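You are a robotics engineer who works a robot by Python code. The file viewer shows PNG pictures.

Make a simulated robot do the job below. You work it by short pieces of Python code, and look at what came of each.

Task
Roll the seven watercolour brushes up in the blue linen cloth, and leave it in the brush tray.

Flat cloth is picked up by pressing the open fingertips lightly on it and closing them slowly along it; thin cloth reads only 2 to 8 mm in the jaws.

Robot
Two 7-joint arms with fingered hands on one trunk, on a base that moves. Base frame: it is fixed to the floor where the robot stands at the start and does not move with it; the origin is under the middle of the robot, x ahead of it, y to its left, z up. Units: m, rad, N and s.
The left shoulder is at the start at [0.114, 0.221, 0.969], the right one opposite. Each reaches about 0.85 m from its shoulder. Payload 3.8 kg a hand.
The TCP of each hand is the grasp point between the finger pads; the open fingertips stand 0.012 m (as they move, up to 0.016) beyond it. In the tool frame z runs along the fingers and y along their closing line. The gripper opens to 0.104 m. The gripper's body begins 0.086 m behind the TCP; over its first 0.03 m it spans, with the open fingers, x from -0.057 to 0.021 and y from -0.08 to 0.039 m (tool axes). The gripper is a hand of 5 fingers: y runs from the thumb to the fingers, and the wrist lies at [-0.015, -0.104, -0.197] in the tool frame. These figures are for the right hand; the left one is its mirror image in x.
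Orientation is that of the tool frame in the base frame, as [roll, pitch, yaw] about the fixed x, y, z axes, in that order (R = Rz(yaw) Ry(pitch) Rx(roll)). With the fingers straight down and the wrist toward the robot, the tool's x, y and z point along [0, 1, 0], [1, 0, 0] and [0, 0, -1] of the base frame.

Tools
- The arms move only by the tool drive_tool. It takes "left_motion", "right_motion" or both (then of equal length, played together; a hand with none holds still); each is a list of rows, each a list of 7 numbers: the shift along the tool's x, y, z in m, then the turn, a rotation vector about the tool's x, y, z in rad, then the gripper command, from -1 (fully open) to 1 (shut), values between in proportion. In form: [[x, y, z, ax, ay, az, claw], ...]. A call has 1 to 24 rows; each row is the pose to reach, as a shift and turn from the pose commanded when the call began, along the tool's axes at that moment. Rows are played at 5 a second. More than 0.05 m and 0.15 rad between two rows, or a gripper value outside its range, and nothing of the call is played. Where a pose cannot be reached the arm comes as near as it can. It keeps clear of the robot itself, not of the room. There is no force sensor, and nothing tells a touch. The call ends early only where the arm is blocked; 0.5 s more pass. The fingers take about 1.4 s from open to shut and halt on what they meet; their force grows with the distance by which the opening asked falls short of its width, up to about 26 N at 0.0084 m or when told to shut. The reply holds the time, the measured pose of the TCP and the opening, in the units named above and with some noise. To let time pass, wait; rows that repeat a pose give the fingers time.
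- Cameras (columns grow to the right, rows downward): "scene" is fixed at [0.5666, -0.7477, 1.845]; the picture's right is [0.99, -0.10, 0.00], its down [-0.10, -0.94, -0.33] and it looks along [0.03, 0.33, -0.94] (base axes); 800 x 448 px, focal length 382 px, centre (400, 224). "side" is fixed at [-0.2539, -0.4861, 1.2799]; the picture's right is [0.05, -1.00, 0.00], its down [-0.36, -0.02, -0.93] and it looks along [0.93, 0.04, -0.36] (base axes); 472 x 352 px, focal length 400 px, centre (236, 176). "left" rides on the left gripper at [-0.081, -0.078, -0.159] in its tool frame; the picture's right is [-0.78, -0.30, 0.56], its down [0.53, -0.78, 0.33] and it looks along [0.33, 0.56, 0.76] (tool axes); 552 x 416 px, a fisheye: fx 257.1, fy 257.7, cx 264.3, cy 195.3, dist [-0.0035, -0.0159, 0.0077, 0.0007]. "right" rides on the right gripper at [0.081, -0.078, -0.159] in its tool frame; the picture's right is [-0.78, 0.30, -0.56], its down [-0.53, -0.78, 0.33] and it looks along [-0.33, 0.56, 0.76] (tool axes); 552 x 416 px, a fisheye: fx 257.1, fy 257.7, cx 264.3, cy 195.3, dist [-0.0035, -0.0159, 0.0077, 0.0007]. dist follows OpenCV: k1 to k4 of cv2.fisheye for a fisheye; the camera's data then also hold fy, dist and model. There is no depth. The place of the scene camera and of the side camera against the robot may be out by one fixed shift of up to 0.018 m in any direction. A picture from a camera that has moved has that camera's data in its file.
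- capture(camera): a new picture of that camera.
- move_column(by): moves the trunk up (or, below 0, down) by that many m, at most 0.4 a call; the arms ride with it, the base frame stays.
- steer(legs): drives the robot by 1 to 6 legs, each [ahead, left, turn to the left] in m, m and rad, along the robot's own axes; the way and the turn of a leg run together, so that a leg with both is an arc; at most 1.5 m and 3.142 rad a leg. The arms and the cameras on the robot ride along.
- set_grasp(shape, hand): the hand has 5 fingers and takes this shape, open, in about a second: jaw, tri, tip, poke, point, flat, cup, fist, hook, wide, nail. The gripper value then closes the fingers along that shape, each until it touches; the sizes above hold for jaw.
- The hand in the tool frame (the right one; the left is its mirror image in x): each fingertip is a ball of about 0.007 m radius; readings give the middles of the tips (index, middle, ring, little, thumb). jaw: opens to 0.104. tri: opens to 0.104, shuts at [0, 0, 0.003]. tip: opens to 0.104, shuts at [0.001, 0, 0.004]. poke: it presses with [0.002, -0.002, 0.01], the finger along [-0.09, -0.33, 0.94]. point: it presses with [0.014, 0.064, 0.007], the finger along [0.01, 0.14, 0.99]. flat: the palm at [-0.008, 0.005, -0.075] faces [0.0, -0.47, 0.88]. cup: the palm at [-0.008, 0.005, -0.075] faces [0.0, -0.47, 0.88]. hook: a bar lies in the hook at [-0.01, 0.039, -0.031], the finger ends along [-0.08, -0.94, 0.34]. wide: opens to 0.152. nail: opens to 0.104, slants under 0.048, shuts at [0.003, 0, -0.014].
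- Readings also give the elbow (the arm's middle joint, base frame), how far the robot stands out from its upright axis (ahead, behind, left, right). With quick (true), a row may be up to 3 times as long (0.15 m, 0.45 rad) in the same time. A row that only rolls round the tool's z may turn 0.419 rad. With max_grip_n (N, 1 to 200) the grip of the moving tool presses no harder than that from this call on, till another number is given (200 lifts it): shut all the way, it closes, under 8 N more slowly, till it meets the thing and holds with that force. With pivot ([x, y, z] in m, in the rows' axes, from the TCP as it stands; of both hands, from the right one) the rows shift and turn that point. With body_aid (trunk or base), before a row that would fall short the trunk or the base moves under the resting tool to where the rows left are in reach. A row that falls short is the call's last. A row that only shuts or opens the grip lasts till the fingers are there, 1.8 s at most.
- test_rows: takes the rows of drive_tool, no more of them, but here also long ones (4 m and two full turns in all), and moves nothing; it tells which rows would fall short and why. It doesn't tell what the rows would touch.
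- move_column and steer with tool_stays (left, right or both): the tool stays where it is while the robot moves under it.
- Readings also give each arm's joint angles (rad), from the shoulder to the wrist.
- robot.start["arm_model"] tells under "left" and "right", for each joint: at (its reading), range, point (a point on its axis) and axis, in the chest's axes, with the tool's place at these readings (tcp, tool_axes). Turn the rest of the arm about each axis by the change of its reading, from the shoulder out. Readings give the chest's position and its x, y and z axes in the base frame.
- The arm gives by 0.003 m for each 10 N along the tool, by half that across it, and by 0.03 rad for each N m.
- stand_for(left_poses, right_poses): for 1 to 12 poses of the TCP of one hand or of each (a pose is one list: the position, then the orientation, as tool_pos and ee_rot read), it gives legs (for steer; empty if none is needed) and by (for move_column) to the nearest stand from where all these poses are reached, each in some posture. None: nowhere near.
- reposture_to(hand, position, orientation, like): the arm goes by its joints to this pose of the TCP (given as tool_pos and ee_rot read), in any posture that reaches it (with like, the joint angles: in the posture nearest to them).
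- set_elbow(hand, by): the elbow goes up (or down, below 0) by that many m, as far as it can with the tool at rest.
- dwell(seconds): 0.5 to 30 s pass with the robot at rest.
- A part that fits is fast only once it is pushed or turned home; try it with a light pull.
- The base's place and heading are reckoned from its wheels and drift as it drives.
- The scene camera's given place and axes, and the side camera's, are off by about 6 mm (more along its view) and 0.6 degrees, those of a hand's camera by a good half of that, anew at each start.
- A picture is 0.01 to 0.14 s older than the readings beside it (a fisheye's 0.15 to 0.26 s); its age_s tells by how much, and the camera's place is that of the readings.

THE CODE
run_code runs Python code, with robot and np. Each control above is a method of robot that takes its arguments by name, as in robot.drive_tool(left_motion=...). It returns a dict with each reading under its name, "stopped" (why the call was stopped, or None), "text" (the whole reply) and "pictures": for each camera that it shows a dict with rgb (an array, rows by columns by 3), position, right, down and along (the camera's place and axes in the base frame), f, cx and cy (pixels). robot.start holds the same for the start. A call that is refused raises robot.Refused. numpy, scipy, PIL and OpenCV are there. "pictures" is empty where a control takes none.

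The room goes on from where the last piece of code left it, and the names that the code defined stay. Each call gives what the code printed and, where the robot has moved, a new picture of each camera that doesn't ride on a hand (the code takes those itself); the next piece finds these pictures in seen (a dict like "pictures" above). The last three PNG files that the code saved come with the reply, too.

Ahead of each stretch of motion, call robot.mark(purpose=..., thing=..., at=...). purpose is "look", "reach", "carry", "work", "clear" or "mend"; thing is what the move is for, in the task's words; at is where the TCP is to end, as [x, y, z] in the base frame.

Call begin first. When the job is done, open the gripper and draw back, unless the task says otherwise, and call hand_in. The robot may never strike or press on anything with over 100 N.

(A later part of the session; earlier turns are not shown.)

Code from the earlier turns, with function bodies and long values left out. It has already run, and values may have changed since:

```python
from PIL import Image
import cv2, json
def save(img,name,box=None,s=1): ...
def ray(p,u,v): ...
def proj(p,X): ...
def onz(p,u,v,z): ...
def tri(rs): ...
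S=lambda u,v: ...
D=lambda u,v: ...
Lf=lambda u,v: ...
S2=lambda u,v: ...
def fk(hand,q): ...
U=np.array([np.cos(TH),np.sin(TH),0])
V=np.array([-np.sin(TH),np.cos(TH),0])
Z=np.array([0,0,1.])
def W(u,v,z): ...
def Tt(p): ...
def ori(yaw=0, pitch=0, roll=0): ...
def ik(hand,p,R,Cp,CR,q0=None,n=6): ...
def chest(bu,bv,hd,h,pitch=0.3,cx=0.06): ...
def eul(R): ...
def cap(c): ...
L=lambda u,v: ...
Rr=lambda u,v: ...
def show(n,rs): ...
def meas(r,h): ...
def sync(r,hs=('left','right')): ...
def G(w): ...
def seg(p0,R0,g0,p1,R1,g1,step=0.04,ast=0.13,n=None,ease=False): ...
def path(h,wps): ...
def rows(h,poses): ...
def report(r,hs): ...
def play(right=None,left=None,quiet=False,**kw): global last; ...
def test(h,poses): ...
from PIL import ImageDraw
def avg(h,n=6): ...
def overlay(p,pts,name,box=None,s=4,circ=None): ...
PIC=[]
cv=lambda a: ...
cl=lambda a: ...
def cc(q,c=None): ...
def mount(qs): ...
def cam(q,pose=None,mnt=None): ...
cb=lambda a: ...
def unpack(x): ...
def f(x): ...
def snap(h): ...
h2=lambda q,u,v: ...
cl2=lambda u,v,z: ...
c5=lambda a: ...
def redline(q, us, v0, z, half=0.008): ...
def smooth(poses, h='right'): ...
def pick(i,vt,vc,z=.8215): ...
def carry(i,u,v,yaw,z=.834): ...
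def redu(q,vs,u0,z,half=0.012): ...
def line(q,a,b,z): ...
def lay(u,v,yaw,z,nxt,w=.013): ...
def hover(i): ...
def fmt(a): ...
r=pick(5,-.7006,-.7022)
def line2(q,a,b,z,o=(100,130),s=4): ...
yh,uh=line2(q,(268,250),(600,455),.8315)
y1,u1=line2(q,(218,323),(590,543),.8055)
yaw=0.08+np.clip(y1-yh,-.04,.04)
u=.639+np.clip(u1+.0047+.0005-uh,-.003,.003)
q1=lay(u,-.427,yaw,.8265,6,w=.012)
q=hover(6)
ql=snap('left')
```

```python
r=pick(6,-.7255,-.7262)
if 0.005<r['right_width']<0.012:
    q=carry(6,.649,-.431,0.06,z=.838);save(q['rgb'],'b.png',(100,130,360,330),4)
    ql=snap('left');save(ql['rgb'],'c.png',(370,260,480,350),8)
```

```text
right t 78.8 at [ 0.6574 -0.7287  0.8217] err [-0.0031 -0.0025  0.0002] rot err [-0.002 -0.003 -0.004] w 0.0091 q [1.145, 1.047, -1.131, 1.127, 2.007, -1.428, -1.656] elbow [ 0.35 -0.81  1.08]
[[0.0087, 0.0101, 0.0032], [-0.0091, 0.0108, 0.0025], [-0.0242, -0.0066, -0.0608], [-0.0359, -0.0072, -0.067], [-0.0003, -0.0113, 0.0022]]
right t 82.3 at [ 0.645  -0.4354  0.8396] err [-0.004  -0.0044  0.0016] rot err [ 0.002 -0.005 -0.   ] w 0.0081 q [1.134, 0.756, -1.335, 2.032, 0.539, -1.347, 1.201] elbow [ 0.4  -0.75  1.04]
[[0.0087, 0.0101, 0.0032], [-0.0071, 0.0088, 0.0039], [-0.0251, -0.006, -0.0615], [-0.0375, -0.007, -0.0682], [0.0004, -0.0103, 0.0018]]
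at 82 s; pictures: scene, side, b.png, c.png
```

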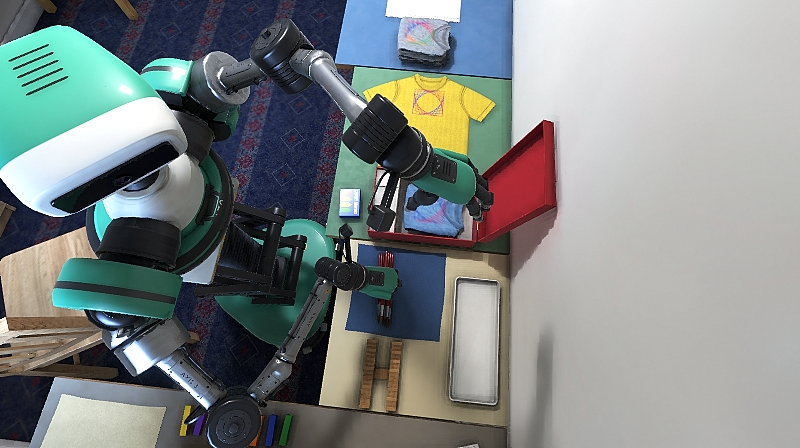

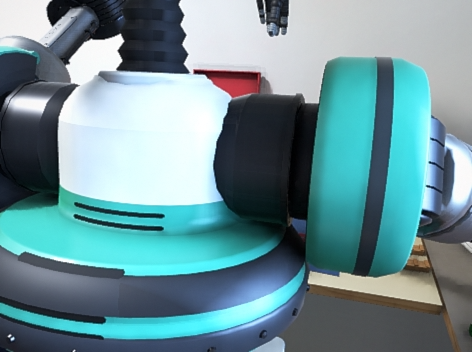

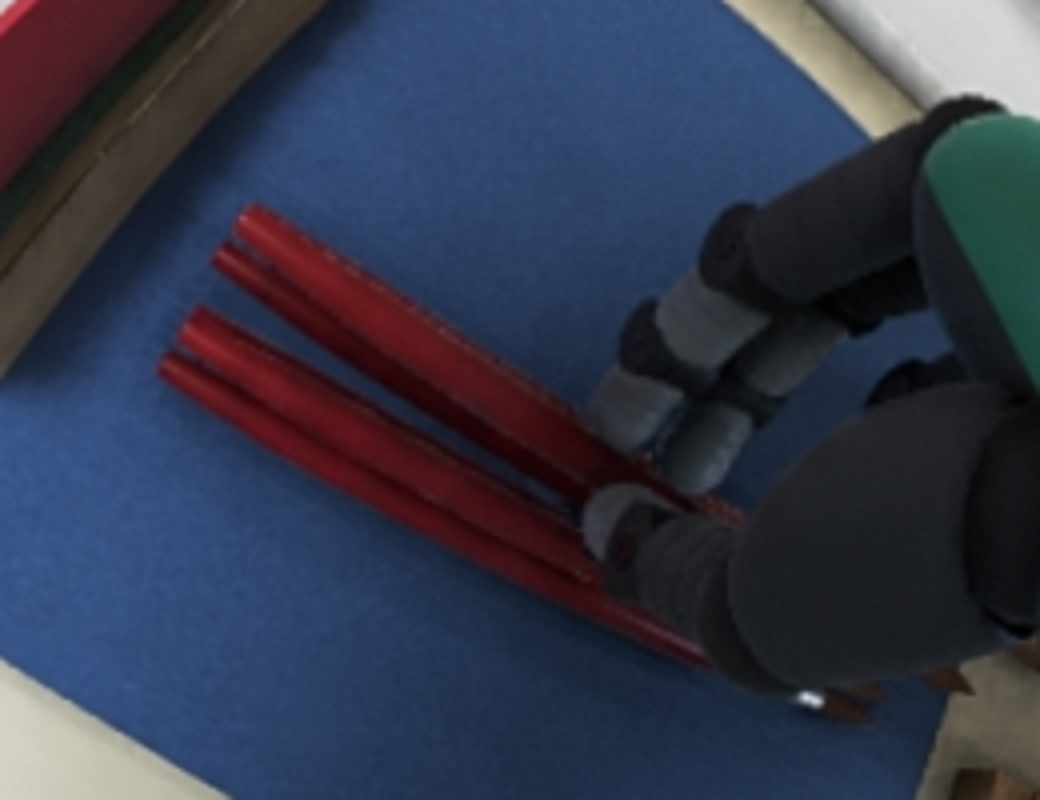

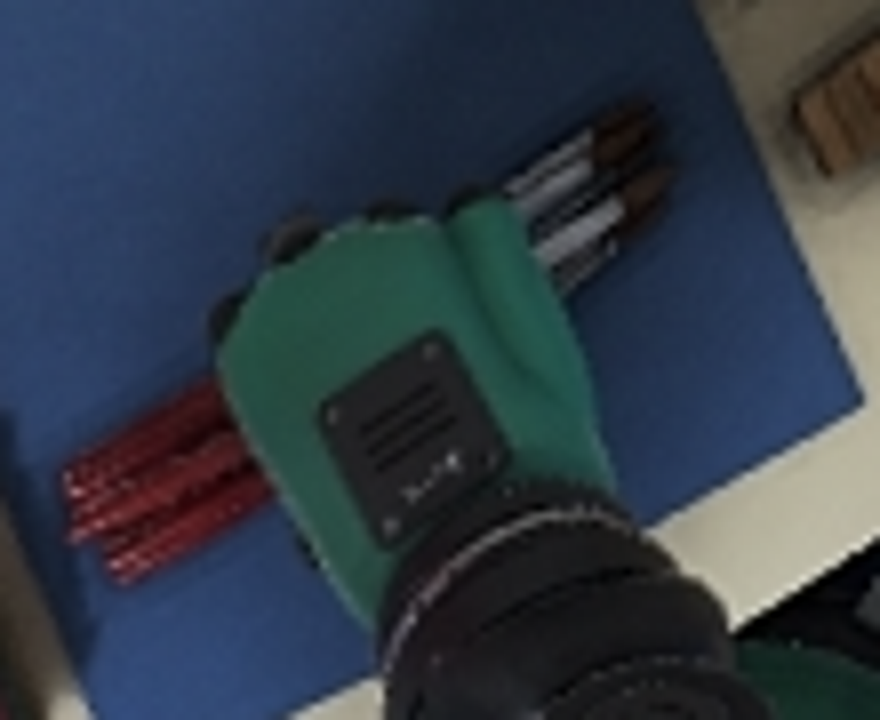

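```python
yh,uh=line2(q,(245,222),(600,455),.8335)
yaw=0.06+np.clip(0.05-yh,-.05,.05);u=.649+np.clip(.6485-uh,-.003,.003);print(yaw,u)
q1=lay(u,-.431,yaw,.830,None,w=.012);save(q1['rgb'],'a.png',(100,130,360,330),4)
robot.mark(purpose='reach',thing='near edge of the blue linen cloth',at=list(W(.585,-.44,.81)))
r=play(smooth(path('right',[dict(p=W(u-.004,-.431,.845),n=1),dict(p=W(.60,-.44,.843),R=ori(-.01),g=G(.022),step=.025),dict(p=W(.585,-.44,.826),g=G(.026),n=1)])))
q=snap('right');print(r['right_fingertips'])
save(q['rgb'],'b.png',None,2)
g=q['rgb'].astype(float)[...,2];g=cv2.GaussianBlur(g,(0,0),1.2);hp=g-cv2.GaussianBlur(g,(0,0),9)
save(np.clip(128+hp*25,0,255).astype(np.uint8),'c.png',(60,40,400,380),3)
```

```text
ends [ 0.6459 -0.3452  0.8335] [ 0.6488 -0.4222  0.8335] yaw 0.037 u at -.43 0.6491
0.07270041075765463 0.6484141987398178
right t 83.6 at [ 0.6454 -0.4336  0.8311] err [-0.003  -0.0026  0.0011] rot err [ 0.004 -0.003 -0.001] w 0.0114 q [1.121, 0.757, -1.342, 2.025, 0.525, -1.323, 1.192] elbow [ 0.4  -0.75  1.04]
right t 84.9 at [ 0.5812 -0.4417  0.8272] err [-0.0038 -0.0017  0.0012] rot err [-0.008 -0.     0.001] w 0.0255 q [1.049, 0.84, -1.384, 2.246, 0.408, -1.456, 1.382] elbow [ 0.37 -0.77  1.03]
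[[0.008, 0.0202, 0.0039], [-0.0086, 0.0193, 0.0036], [-0.0246, -0.007, -0.0557], [-0.0356, -0.0075, -0.0624], [0.0004, -0.0209, 0.0032]]
at 85 s; pictures: scene, side, a.png, b.png, c.png
```

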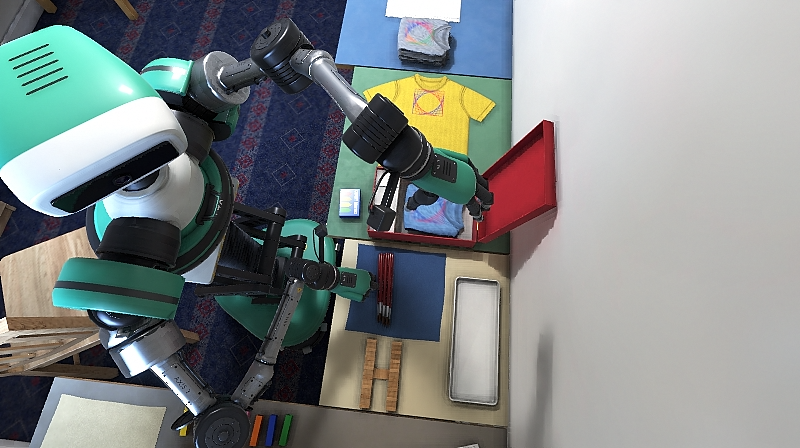

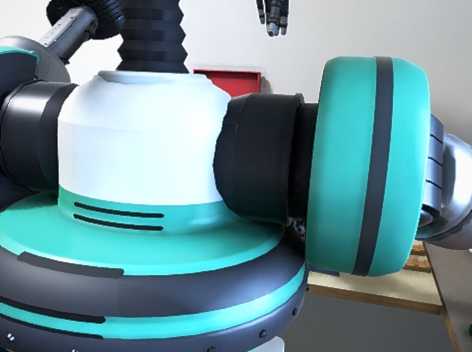

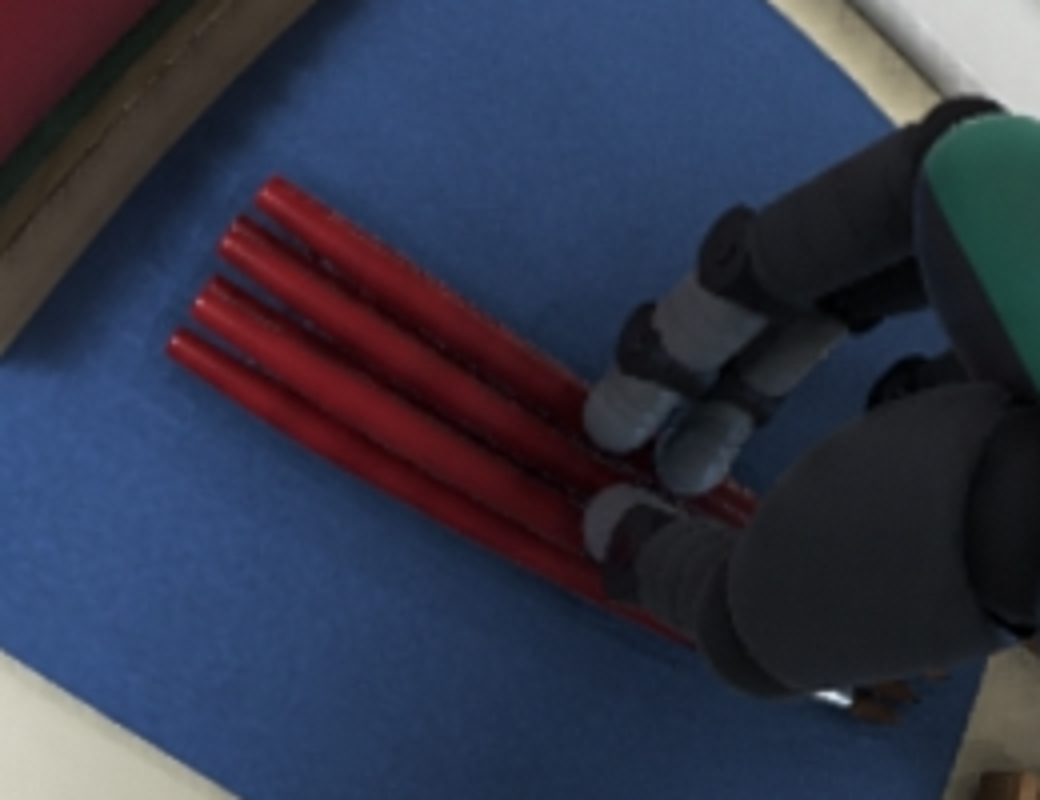

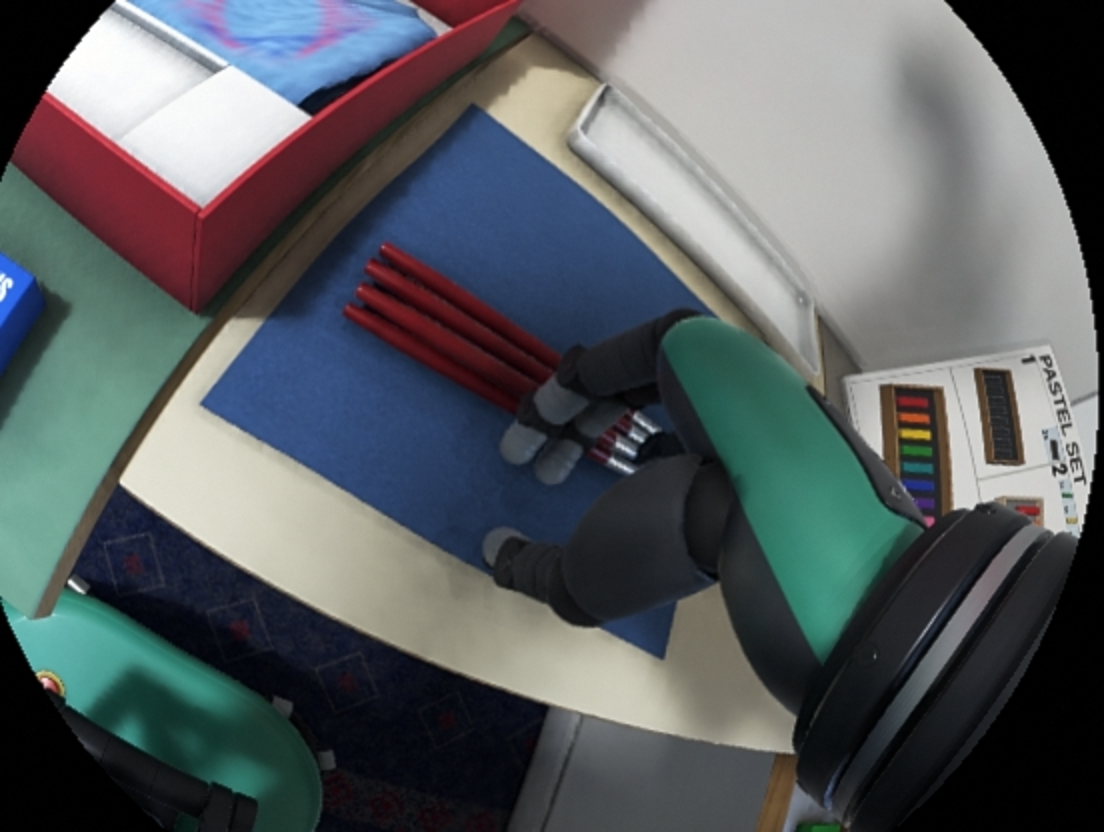

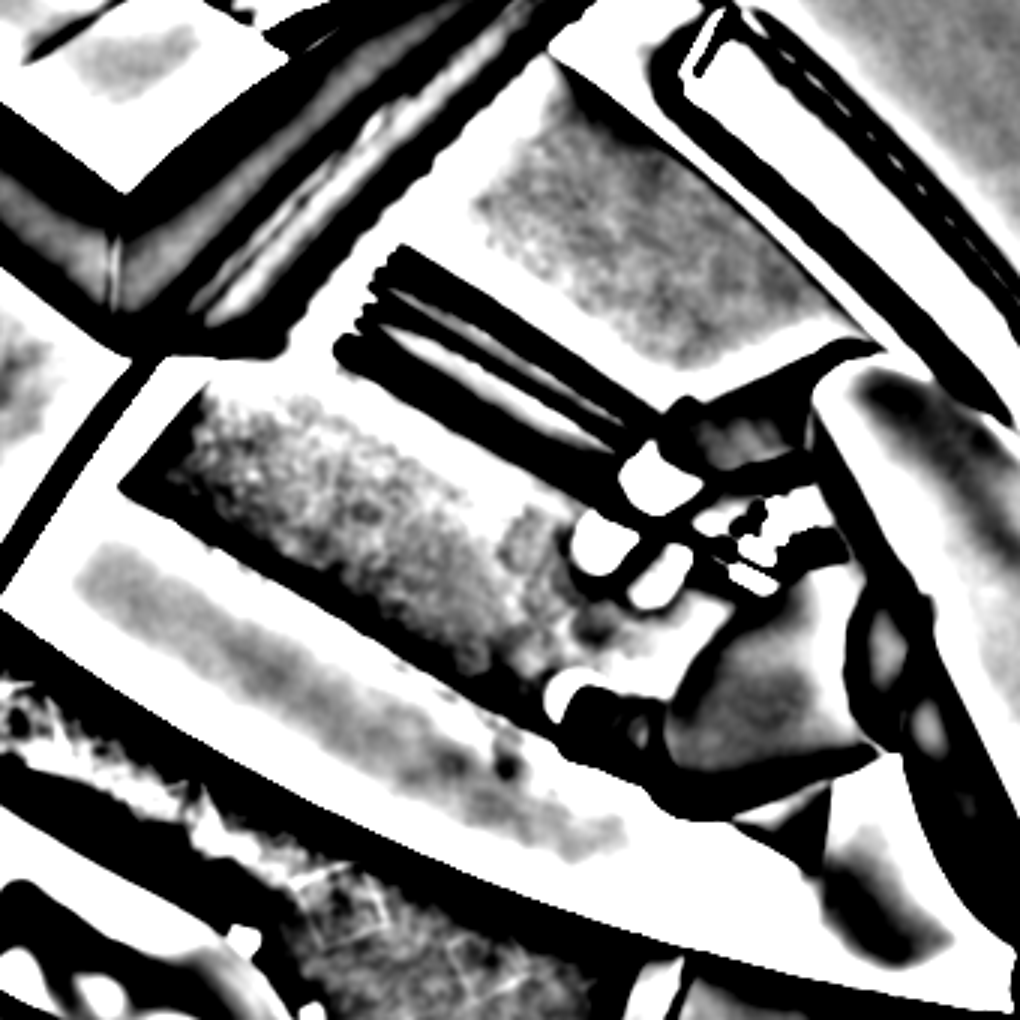

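```python
def top(c,name,z=.801,ur=(.52,.84),vr=(-.60,-.28),res=.0003,marks=(),gain=1.0):
    us=np.arange(ur[1],ur[0],-res);vs=np.arange(vr[1],vr[0],-res)
    uu,vv=np.meshgrid(us,vs,indexing='ij')
    X=uu[...,None]*U+vv[...,None]*V+z*Z-c['position']
    x,y,zz=X@c['right'],X@c['down'],X@c['along']
    if c.get('model')=='fisheye':
        r=np.hypot(x,y);th=np.arctan2(r,zz);k=c['dist'];td=th*(1+k[0]*th**2+k[1]*th**4+k[2]*th**6+k[3]*th**8)
        mx=c['cx']+c['f']*td*x/r;my=c['cy']+c['fy']*td*y/r
    else: mx=c['cx']+c['f']*x/zz;my=c['cy']+c['f']*y/zz
    img=cv2.remap(c['rgb'],mx.astype(np.float32),my.astype(np.float32),cv2.INTER_CUBIC)
    img=np.clip(255*(img/255.)**(1/gain),0,255).astype(np.uint8)
    im=Image.fromarray(img);d=ImageDraw.Draw(im)
    for u in np.arange(np.ceil(ur[0]*50)/50,ur[1],.02):
        yy=(ur[1]-u)/res;d.line([0,yy,12,yy],fill=(255,255,0));d.text((14,yy-5),'%.2f'%u,fill=(255,255,0))
        for v in np.arange(np.ceil(vr[0]*50)/50,vr[1],.02):
            xx=(vr[1]-v)/res;d.ellipse([xx-1,yy-1,xx+1,yy+1],fill=(255,255,0))
    for v in np.arange(np.ceil(vr[0]*50)/50,vr[1],.02):
        xx=(vr[1]-v)/res;d.text((xx-12,2),'%.2f'%v,fill=(255,255,0))
    im.save(name)
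top(cam(q),'a.png')
ql=snap('left');top(ql,'b.png')
```

```text
at 85 s; pictures: a.png, b.png
```

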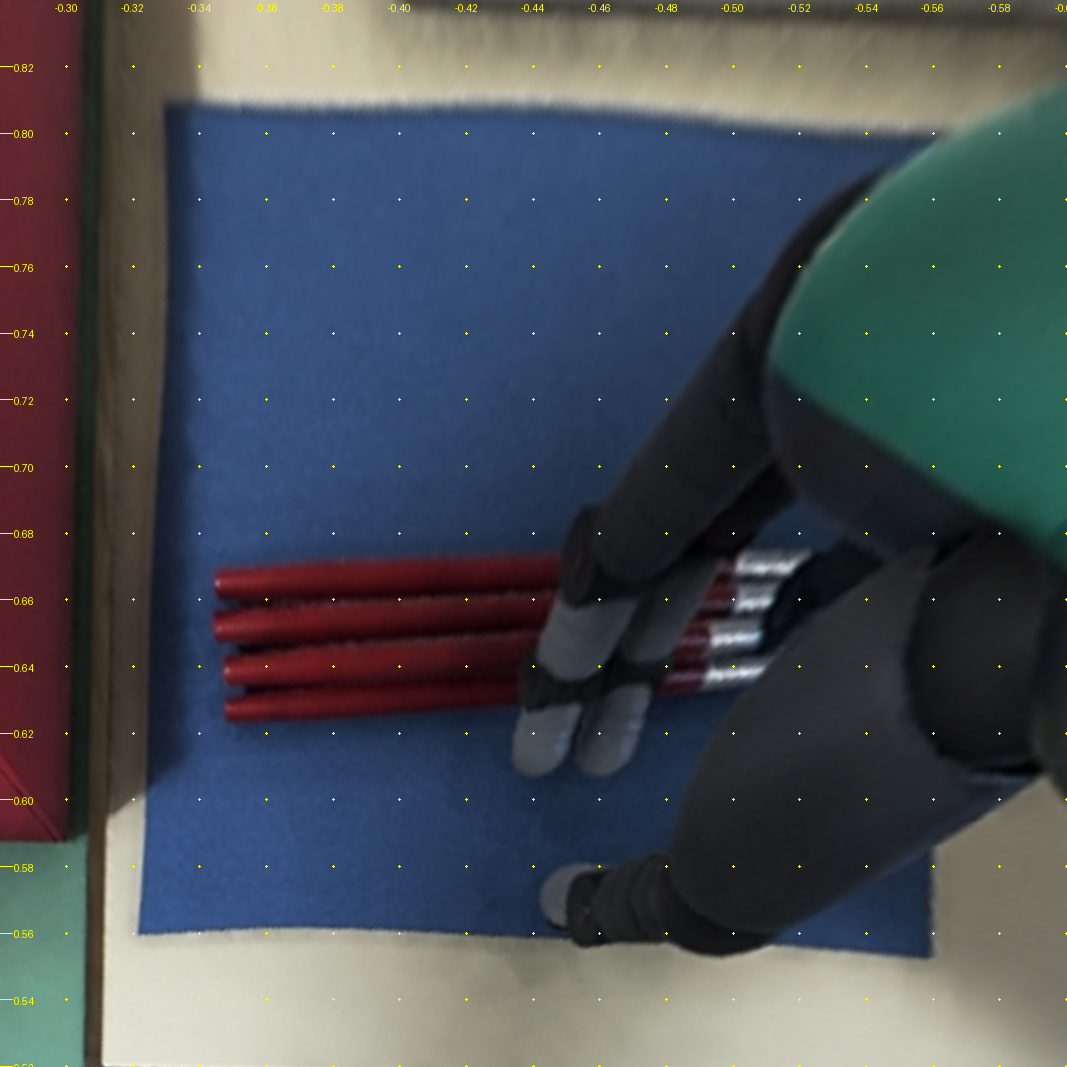

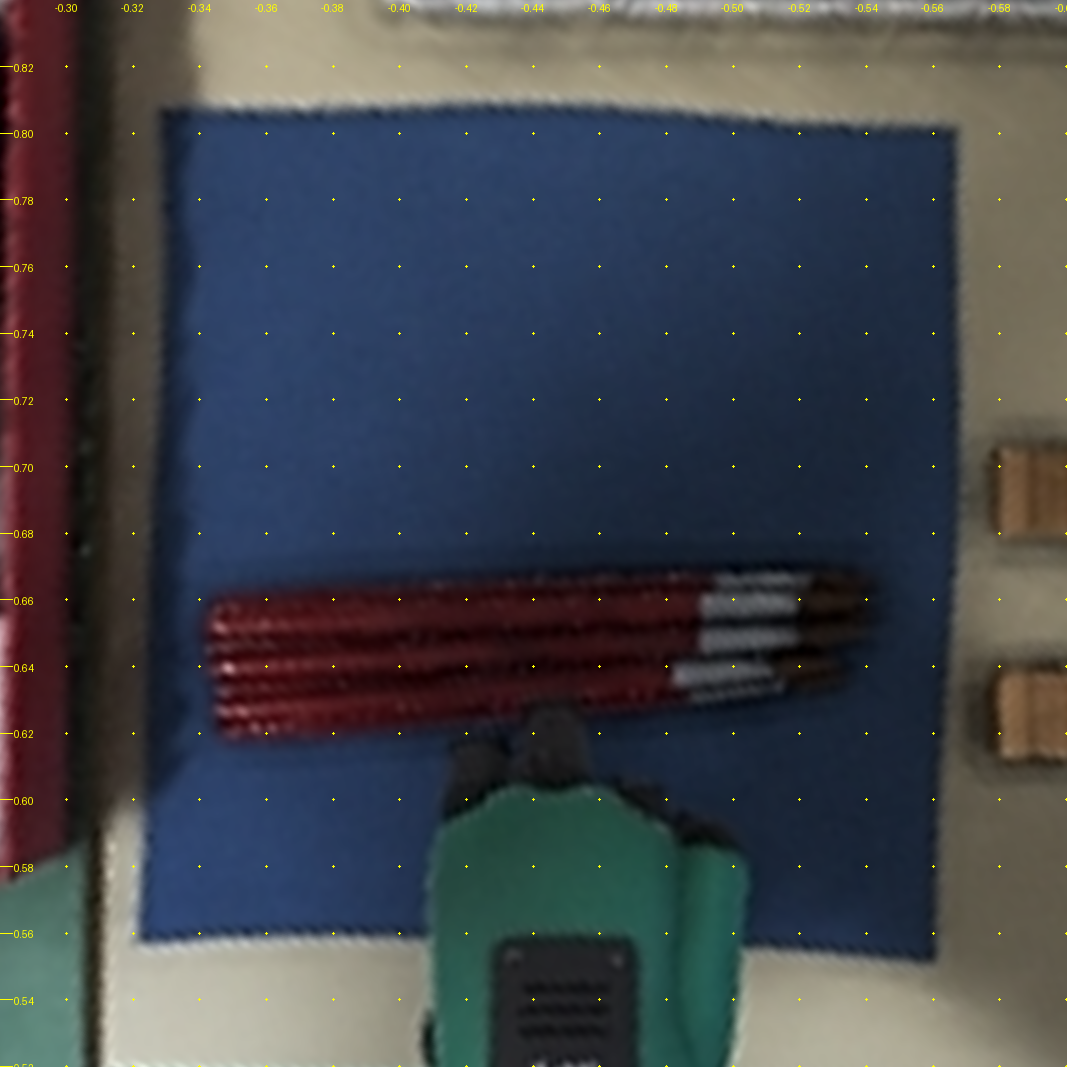

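```python
RE=ori(-.01)
r=play(path('right',[dict(p=W(.5805,-.442,.815),g=G(.022),n=1),dict(p=W(.5805,-.442,.8095),n=2)]),max_grip_n=10);print(r['right_fingertips'])
q=snap('right');save(q['rgb'],'a.png',(100,130,360,340),4)
```

```text
right t 86.0 at [ 0.5773 -0.4439  0.8122] err [-0.0032 -0.0019  0.0027] rot err [-0.009  0.002 -0.001] w 0.0218 q [1.019, 0.846, -1.401, 2.234, 0.365, -1.426, 1.393] elbow [ 0.37 -0.77  1.03]
[[0.0079, 0.0171, 0.0039], [-0.0093, 0.0174, 0.0039], [-0.0248, -0.0067, -0.0552], [-0.0377, -0.0071, -0.0617], [-0.0002, -0.0181, 0.0032]]
at 86 s; pictures: scene, side, a.png
```

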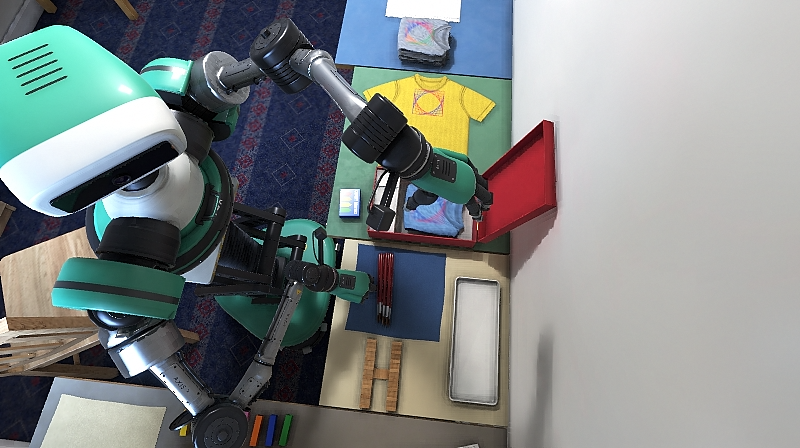

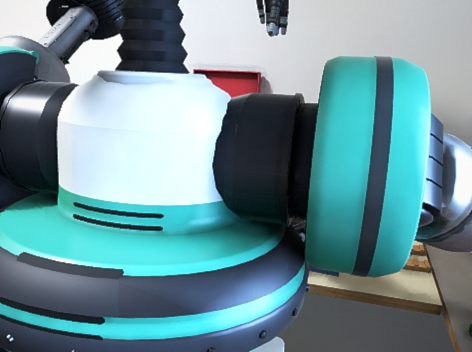

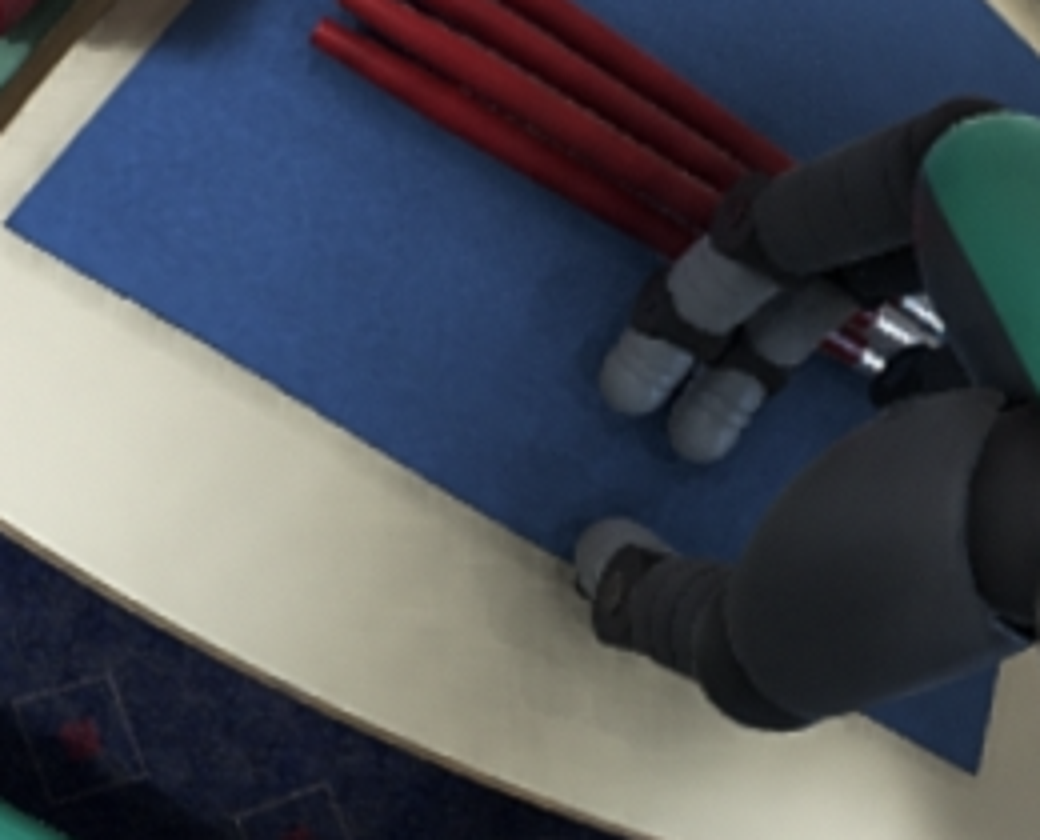

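```python
robot.mark(purpose='work',thing='near edge of the blue linen cloth',at=list(W(.589,-.442,.8095)))
r=play(path('right',[dict(p=W(.589,-.442,.8095),g=G(.002),n=5),dict(g=1,n=1)]));print(r['right_fingertips'])
q=snap('right');save(q['rgb'],'a.png',(80,120,360,350),4)
```

```text
right t 87.7 at [ 0.5858 -0.4458  0.8102] err [-0.0032 -0.0038  0.0007] rot err [-0.006  0.001  0.001] w 0.0073 q [1.025, 0.84, -1.393, 2.206, 0.38, -1.41, 1.375] elbow [ 0.37 -0.77  1.03]
[[0.0083, 0.0059, 0.0024], [-0.0092, 0.0048, 0.001], [-0.0249, -0.0061, -0.0645], [-0.0369, -0.0059, -0.0694], [0.0, -0.0033, -0.0002]]
at 88 s; pictures: scene, side, a.png
```

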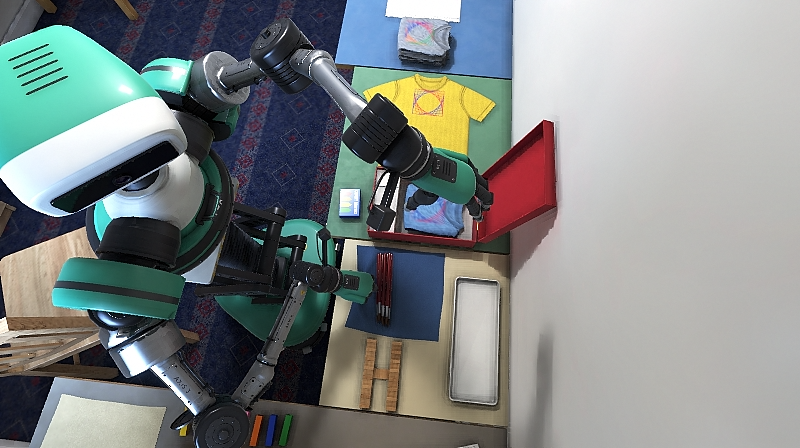

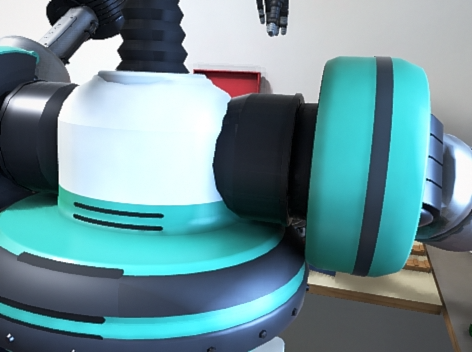

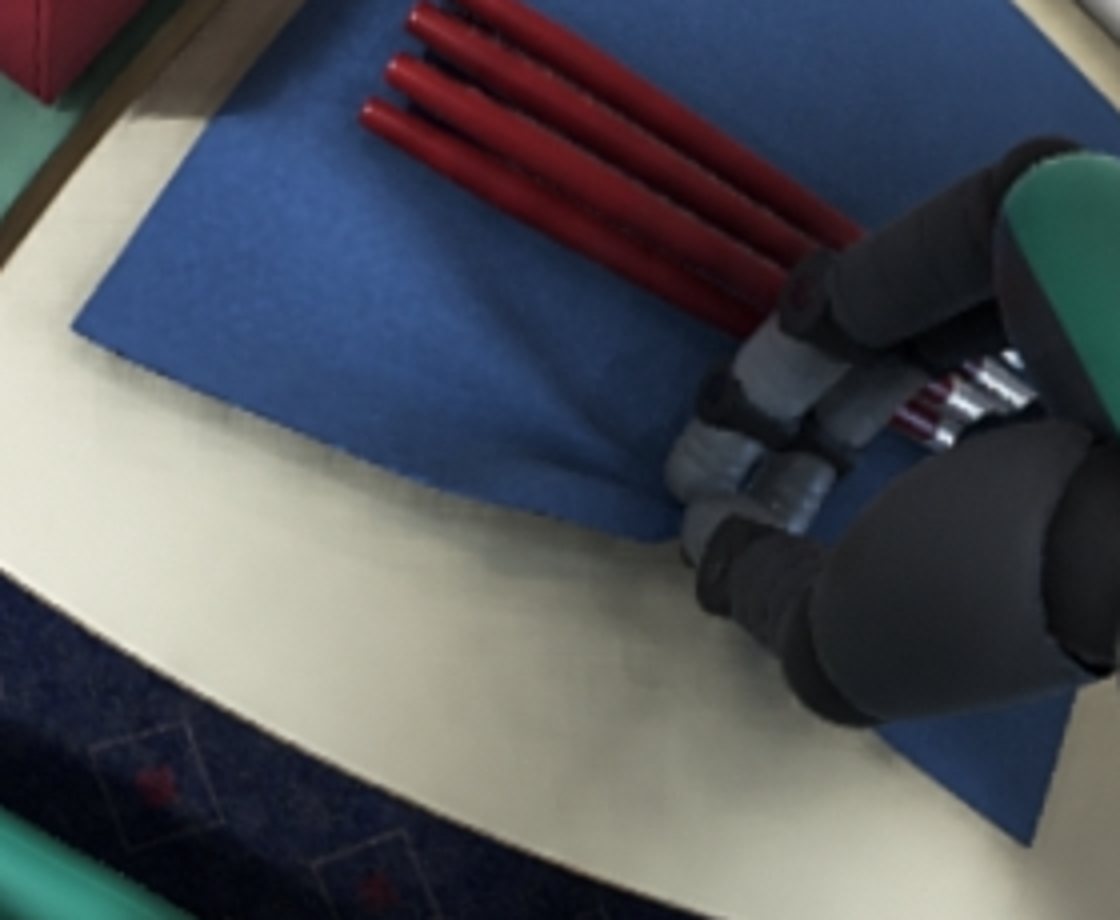

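```python
save(q['rgb'],'b.png',(200,200,310,300),9)
robot.mark(purpose='work',thing='fold the blue linen cloth over the brushes',at=list(W(.66,-.442,.83)))
r=play(smooth(path('right',[dict(p=W(.592,-.442,.820),n=1),dict(p=W(.599,-.442,.831),n=1)])));print(r['right_fingertips'])
q=snap('right');save(q['rgb'],'a.png',(80,120,360,350),4)
```

```text
right t 88.8 at [ 0.5966 -0.4455  0.8313] err [-0.0024 -0.0035  0.0003] rot err [-0.004  0.001  0.001] w 0.0 q [1.058, 0.833, -1.353, 2.208, 0.442, -1.438, 1.342] elbow [ 0.38 -0.77  1.03]
[[0.0089, 0.0047, 0.0044], [-0.0089, 0.0044, 0.0044], [-0.0251, -0.0067, -0.0556], [-0.036, -0.0077, -0.0621], [0.0001, -0.0068, 0.0025]]
at 89 s; pictures: scene, side, b.png, a.png
```

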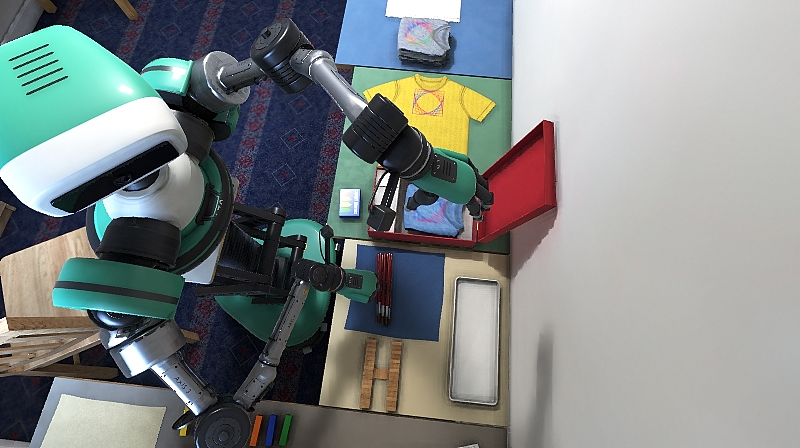

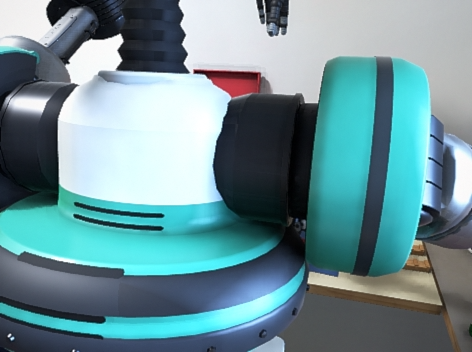

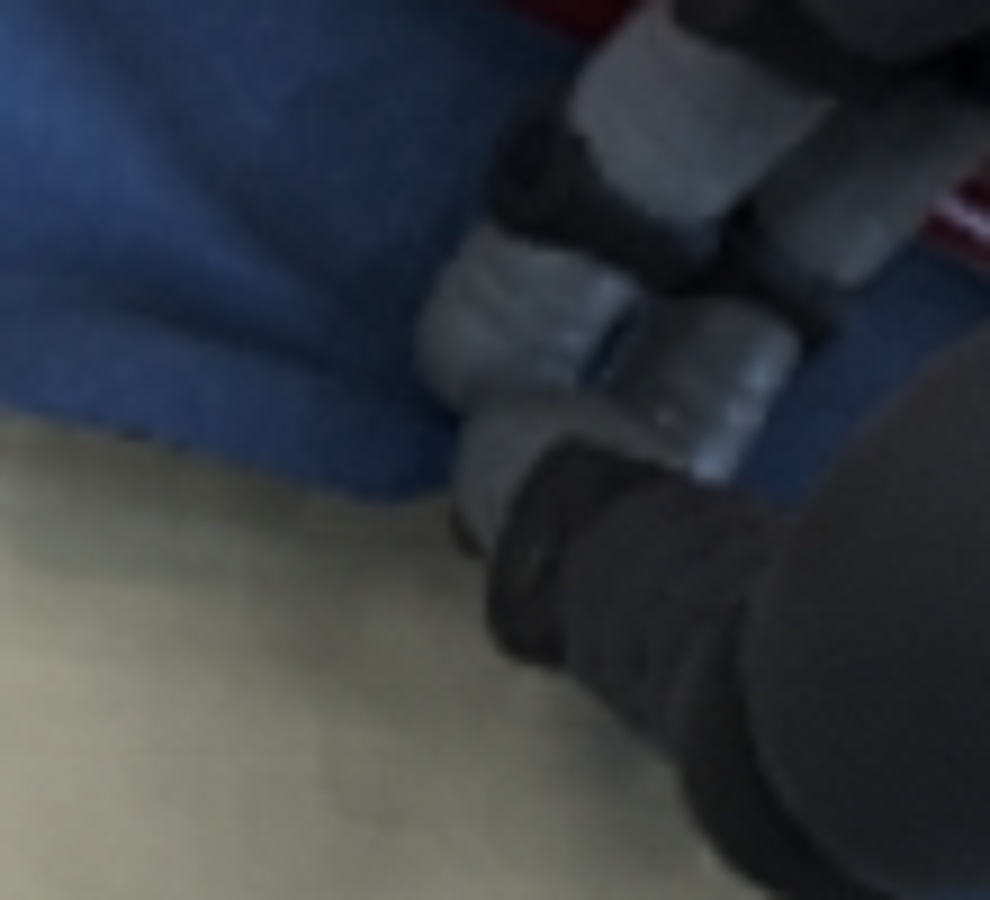

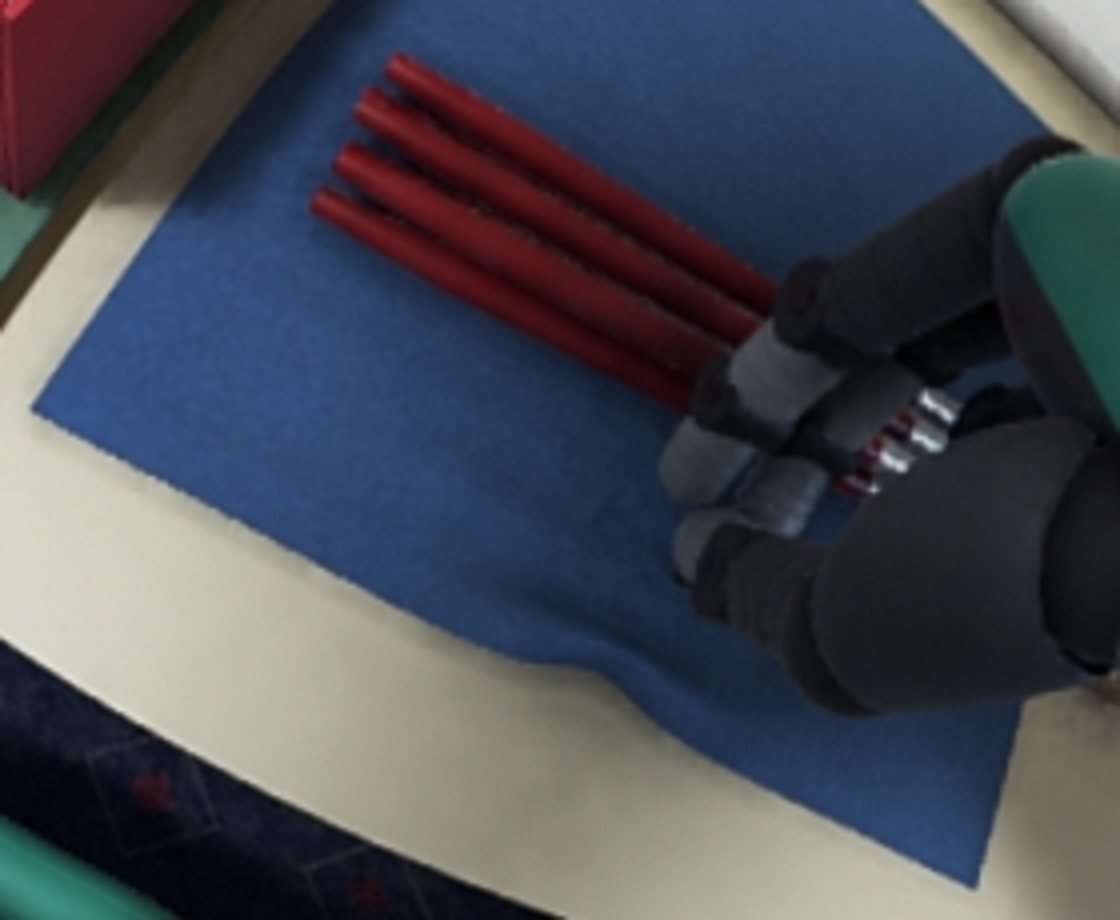

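```python
top(cam(q),'a.png',ur=(.53,.69),vr=(-.58,-.30),res=.00025,gain=1.4)
top(cam(PIC[-2]),'b.png',ur=(.53,.69),vr=(-.58,-.30),res=.00025,gain=1.4)
```

```text
at 89 s; pictures: a.png, b.png
```

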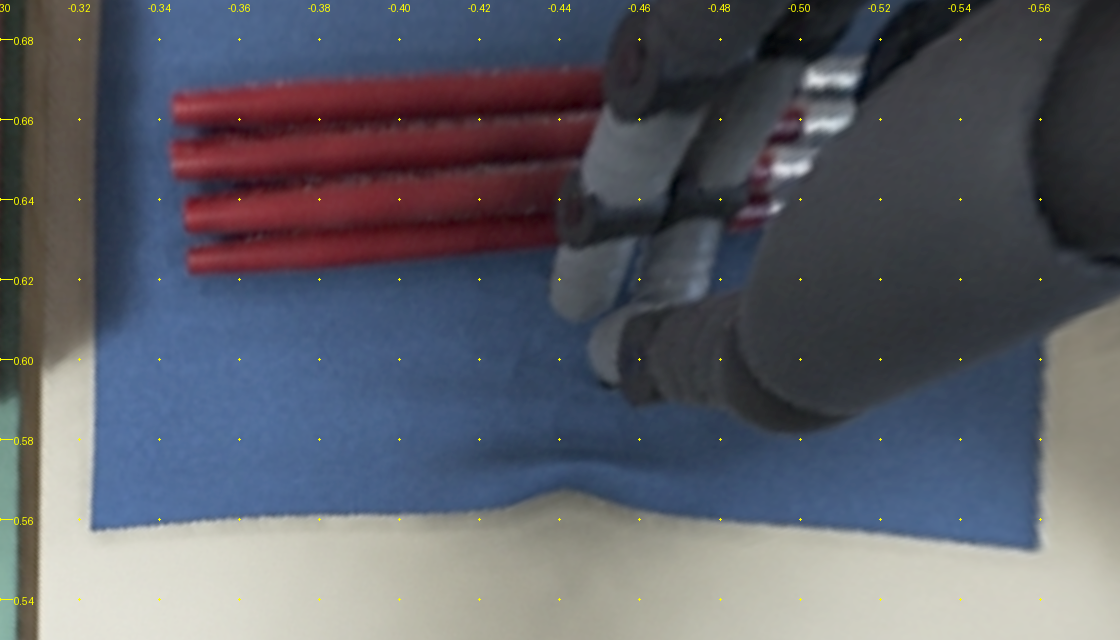

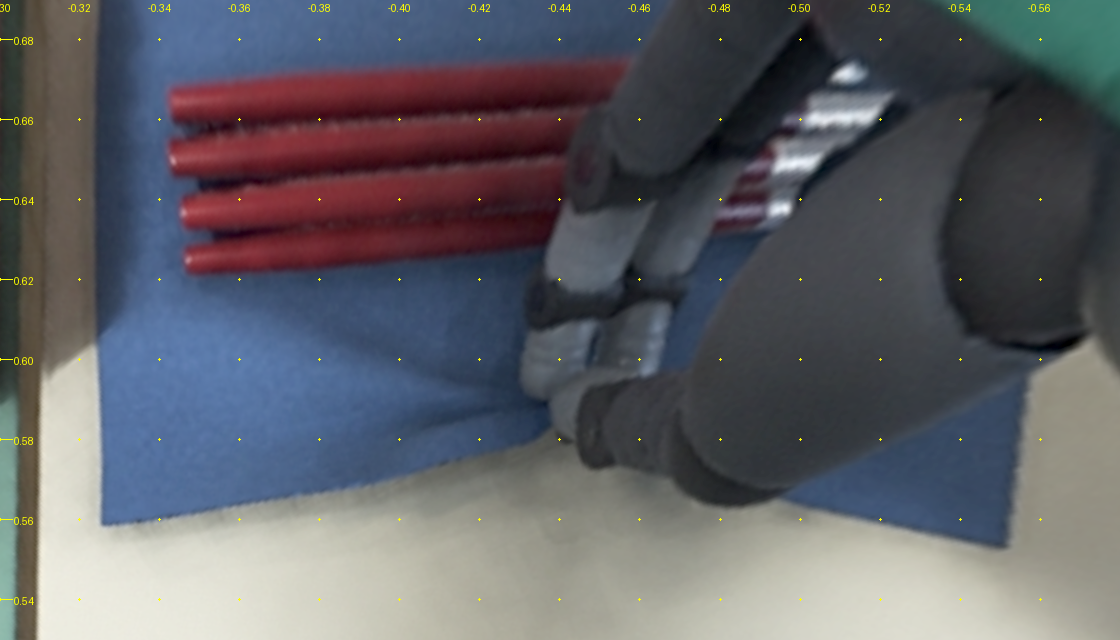

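```python
robot.mark(purpose='mend',thing='near edge of the blue linen cloth',at=list(W(.588,-.442,.810)))
r=play(smooth(path('right',[dict(p=W(.590,-.442,.826),g=G(.029),n=2),dict(p=W(.5885,-.442,.817),n=1)])));print(r['right_fingertips'])
q=snap('right');save(q['rgb'],'a.png',(140,170,340,330),5)
```

```text
right t 90.1 at [ 0.5847 -0.4451  0.8167] err [-0.0038 -0.0031 -0.0003] rot err [-0.004  0.001  0.001] w 0.0273 q [1.023, 0.84, -1.375, 2.218, 0.391, -1.428, 1.367] elbow [ 0.37 -0.77  1.03]
[[0.0094, 0.0222, 0.0043], [-0.0084, 0.0208, 0.0035], [-0.0251, -0.0067, -0.0556], [-0.036, -0.0077, -0.0621], [0.0005, -0.023, 0.0028]]
at 90 s; pictures: scene, side, a.png
```

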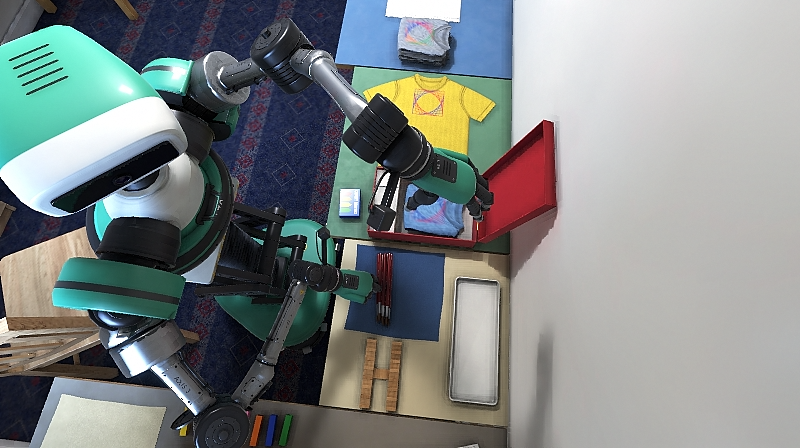

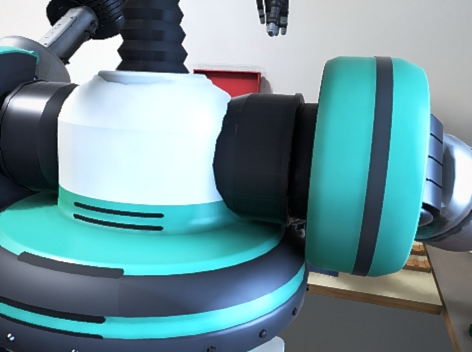

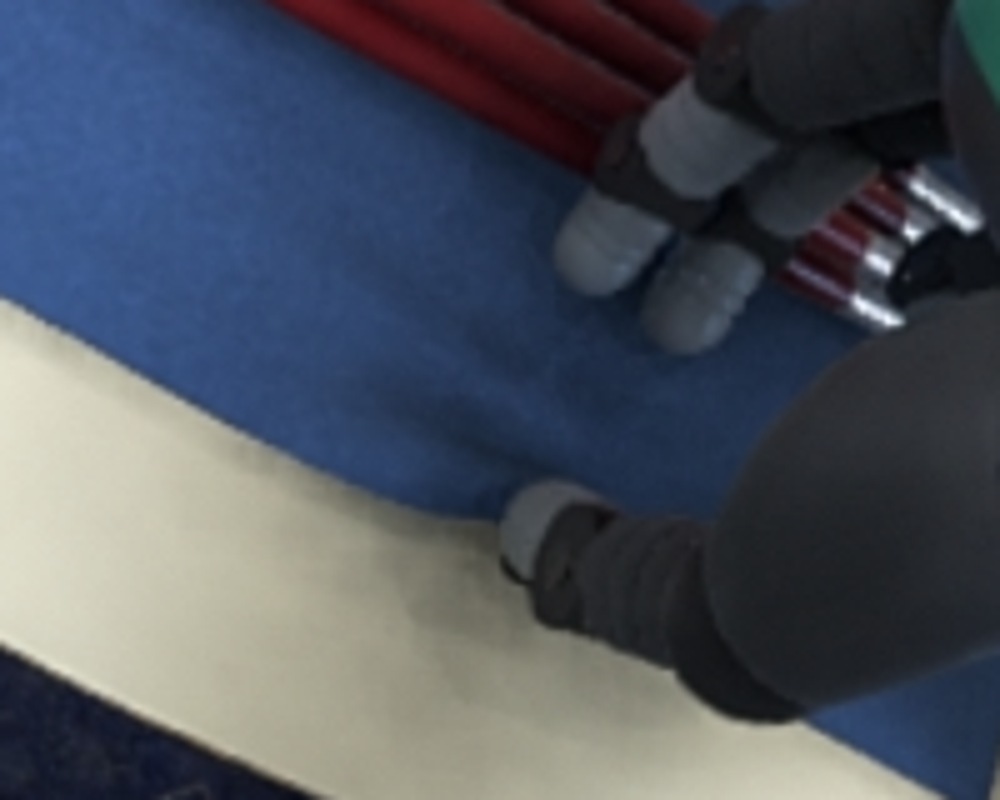

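```python
r=play(path('right',[dict(p=W(.5895,-.442,.8102),n=2),dict(n=1),dict(p=W(.595,-.442,.8102),g=G(.013),n=5)]));print(r['right_fingertips'])
q=snap('right');save(q['rgb'],'a.png',(140,170,340,330),5)
top(cam(q),'b.png',ur=(.53,.69),vr=(-.58,-.30),res=.00025,gain=1.4)
```

```text
right t 92.1 at [ 0.5922 -0.4456  0.8118] err [-0.0028 -0.0036  0.0016] rot err [-0.007  0.002 -0.   ] w 0.0128 q [1.038, 0.834, -1.398, 2.192, 0.389, -1.403, 1.374] elbow [ 0.37 -0.77  1.03]
[[0.0083, 0.0114, 0.0028], [-0.0085, 0.0113, 0.003], [-0.0253, -0.0065, -0.0628], [-0.0368, -0.0066, -0.0671], [0.0023, -0.0057, -0.0001]]
at 92 s; pictures: scene, side, a.png, b.png
```

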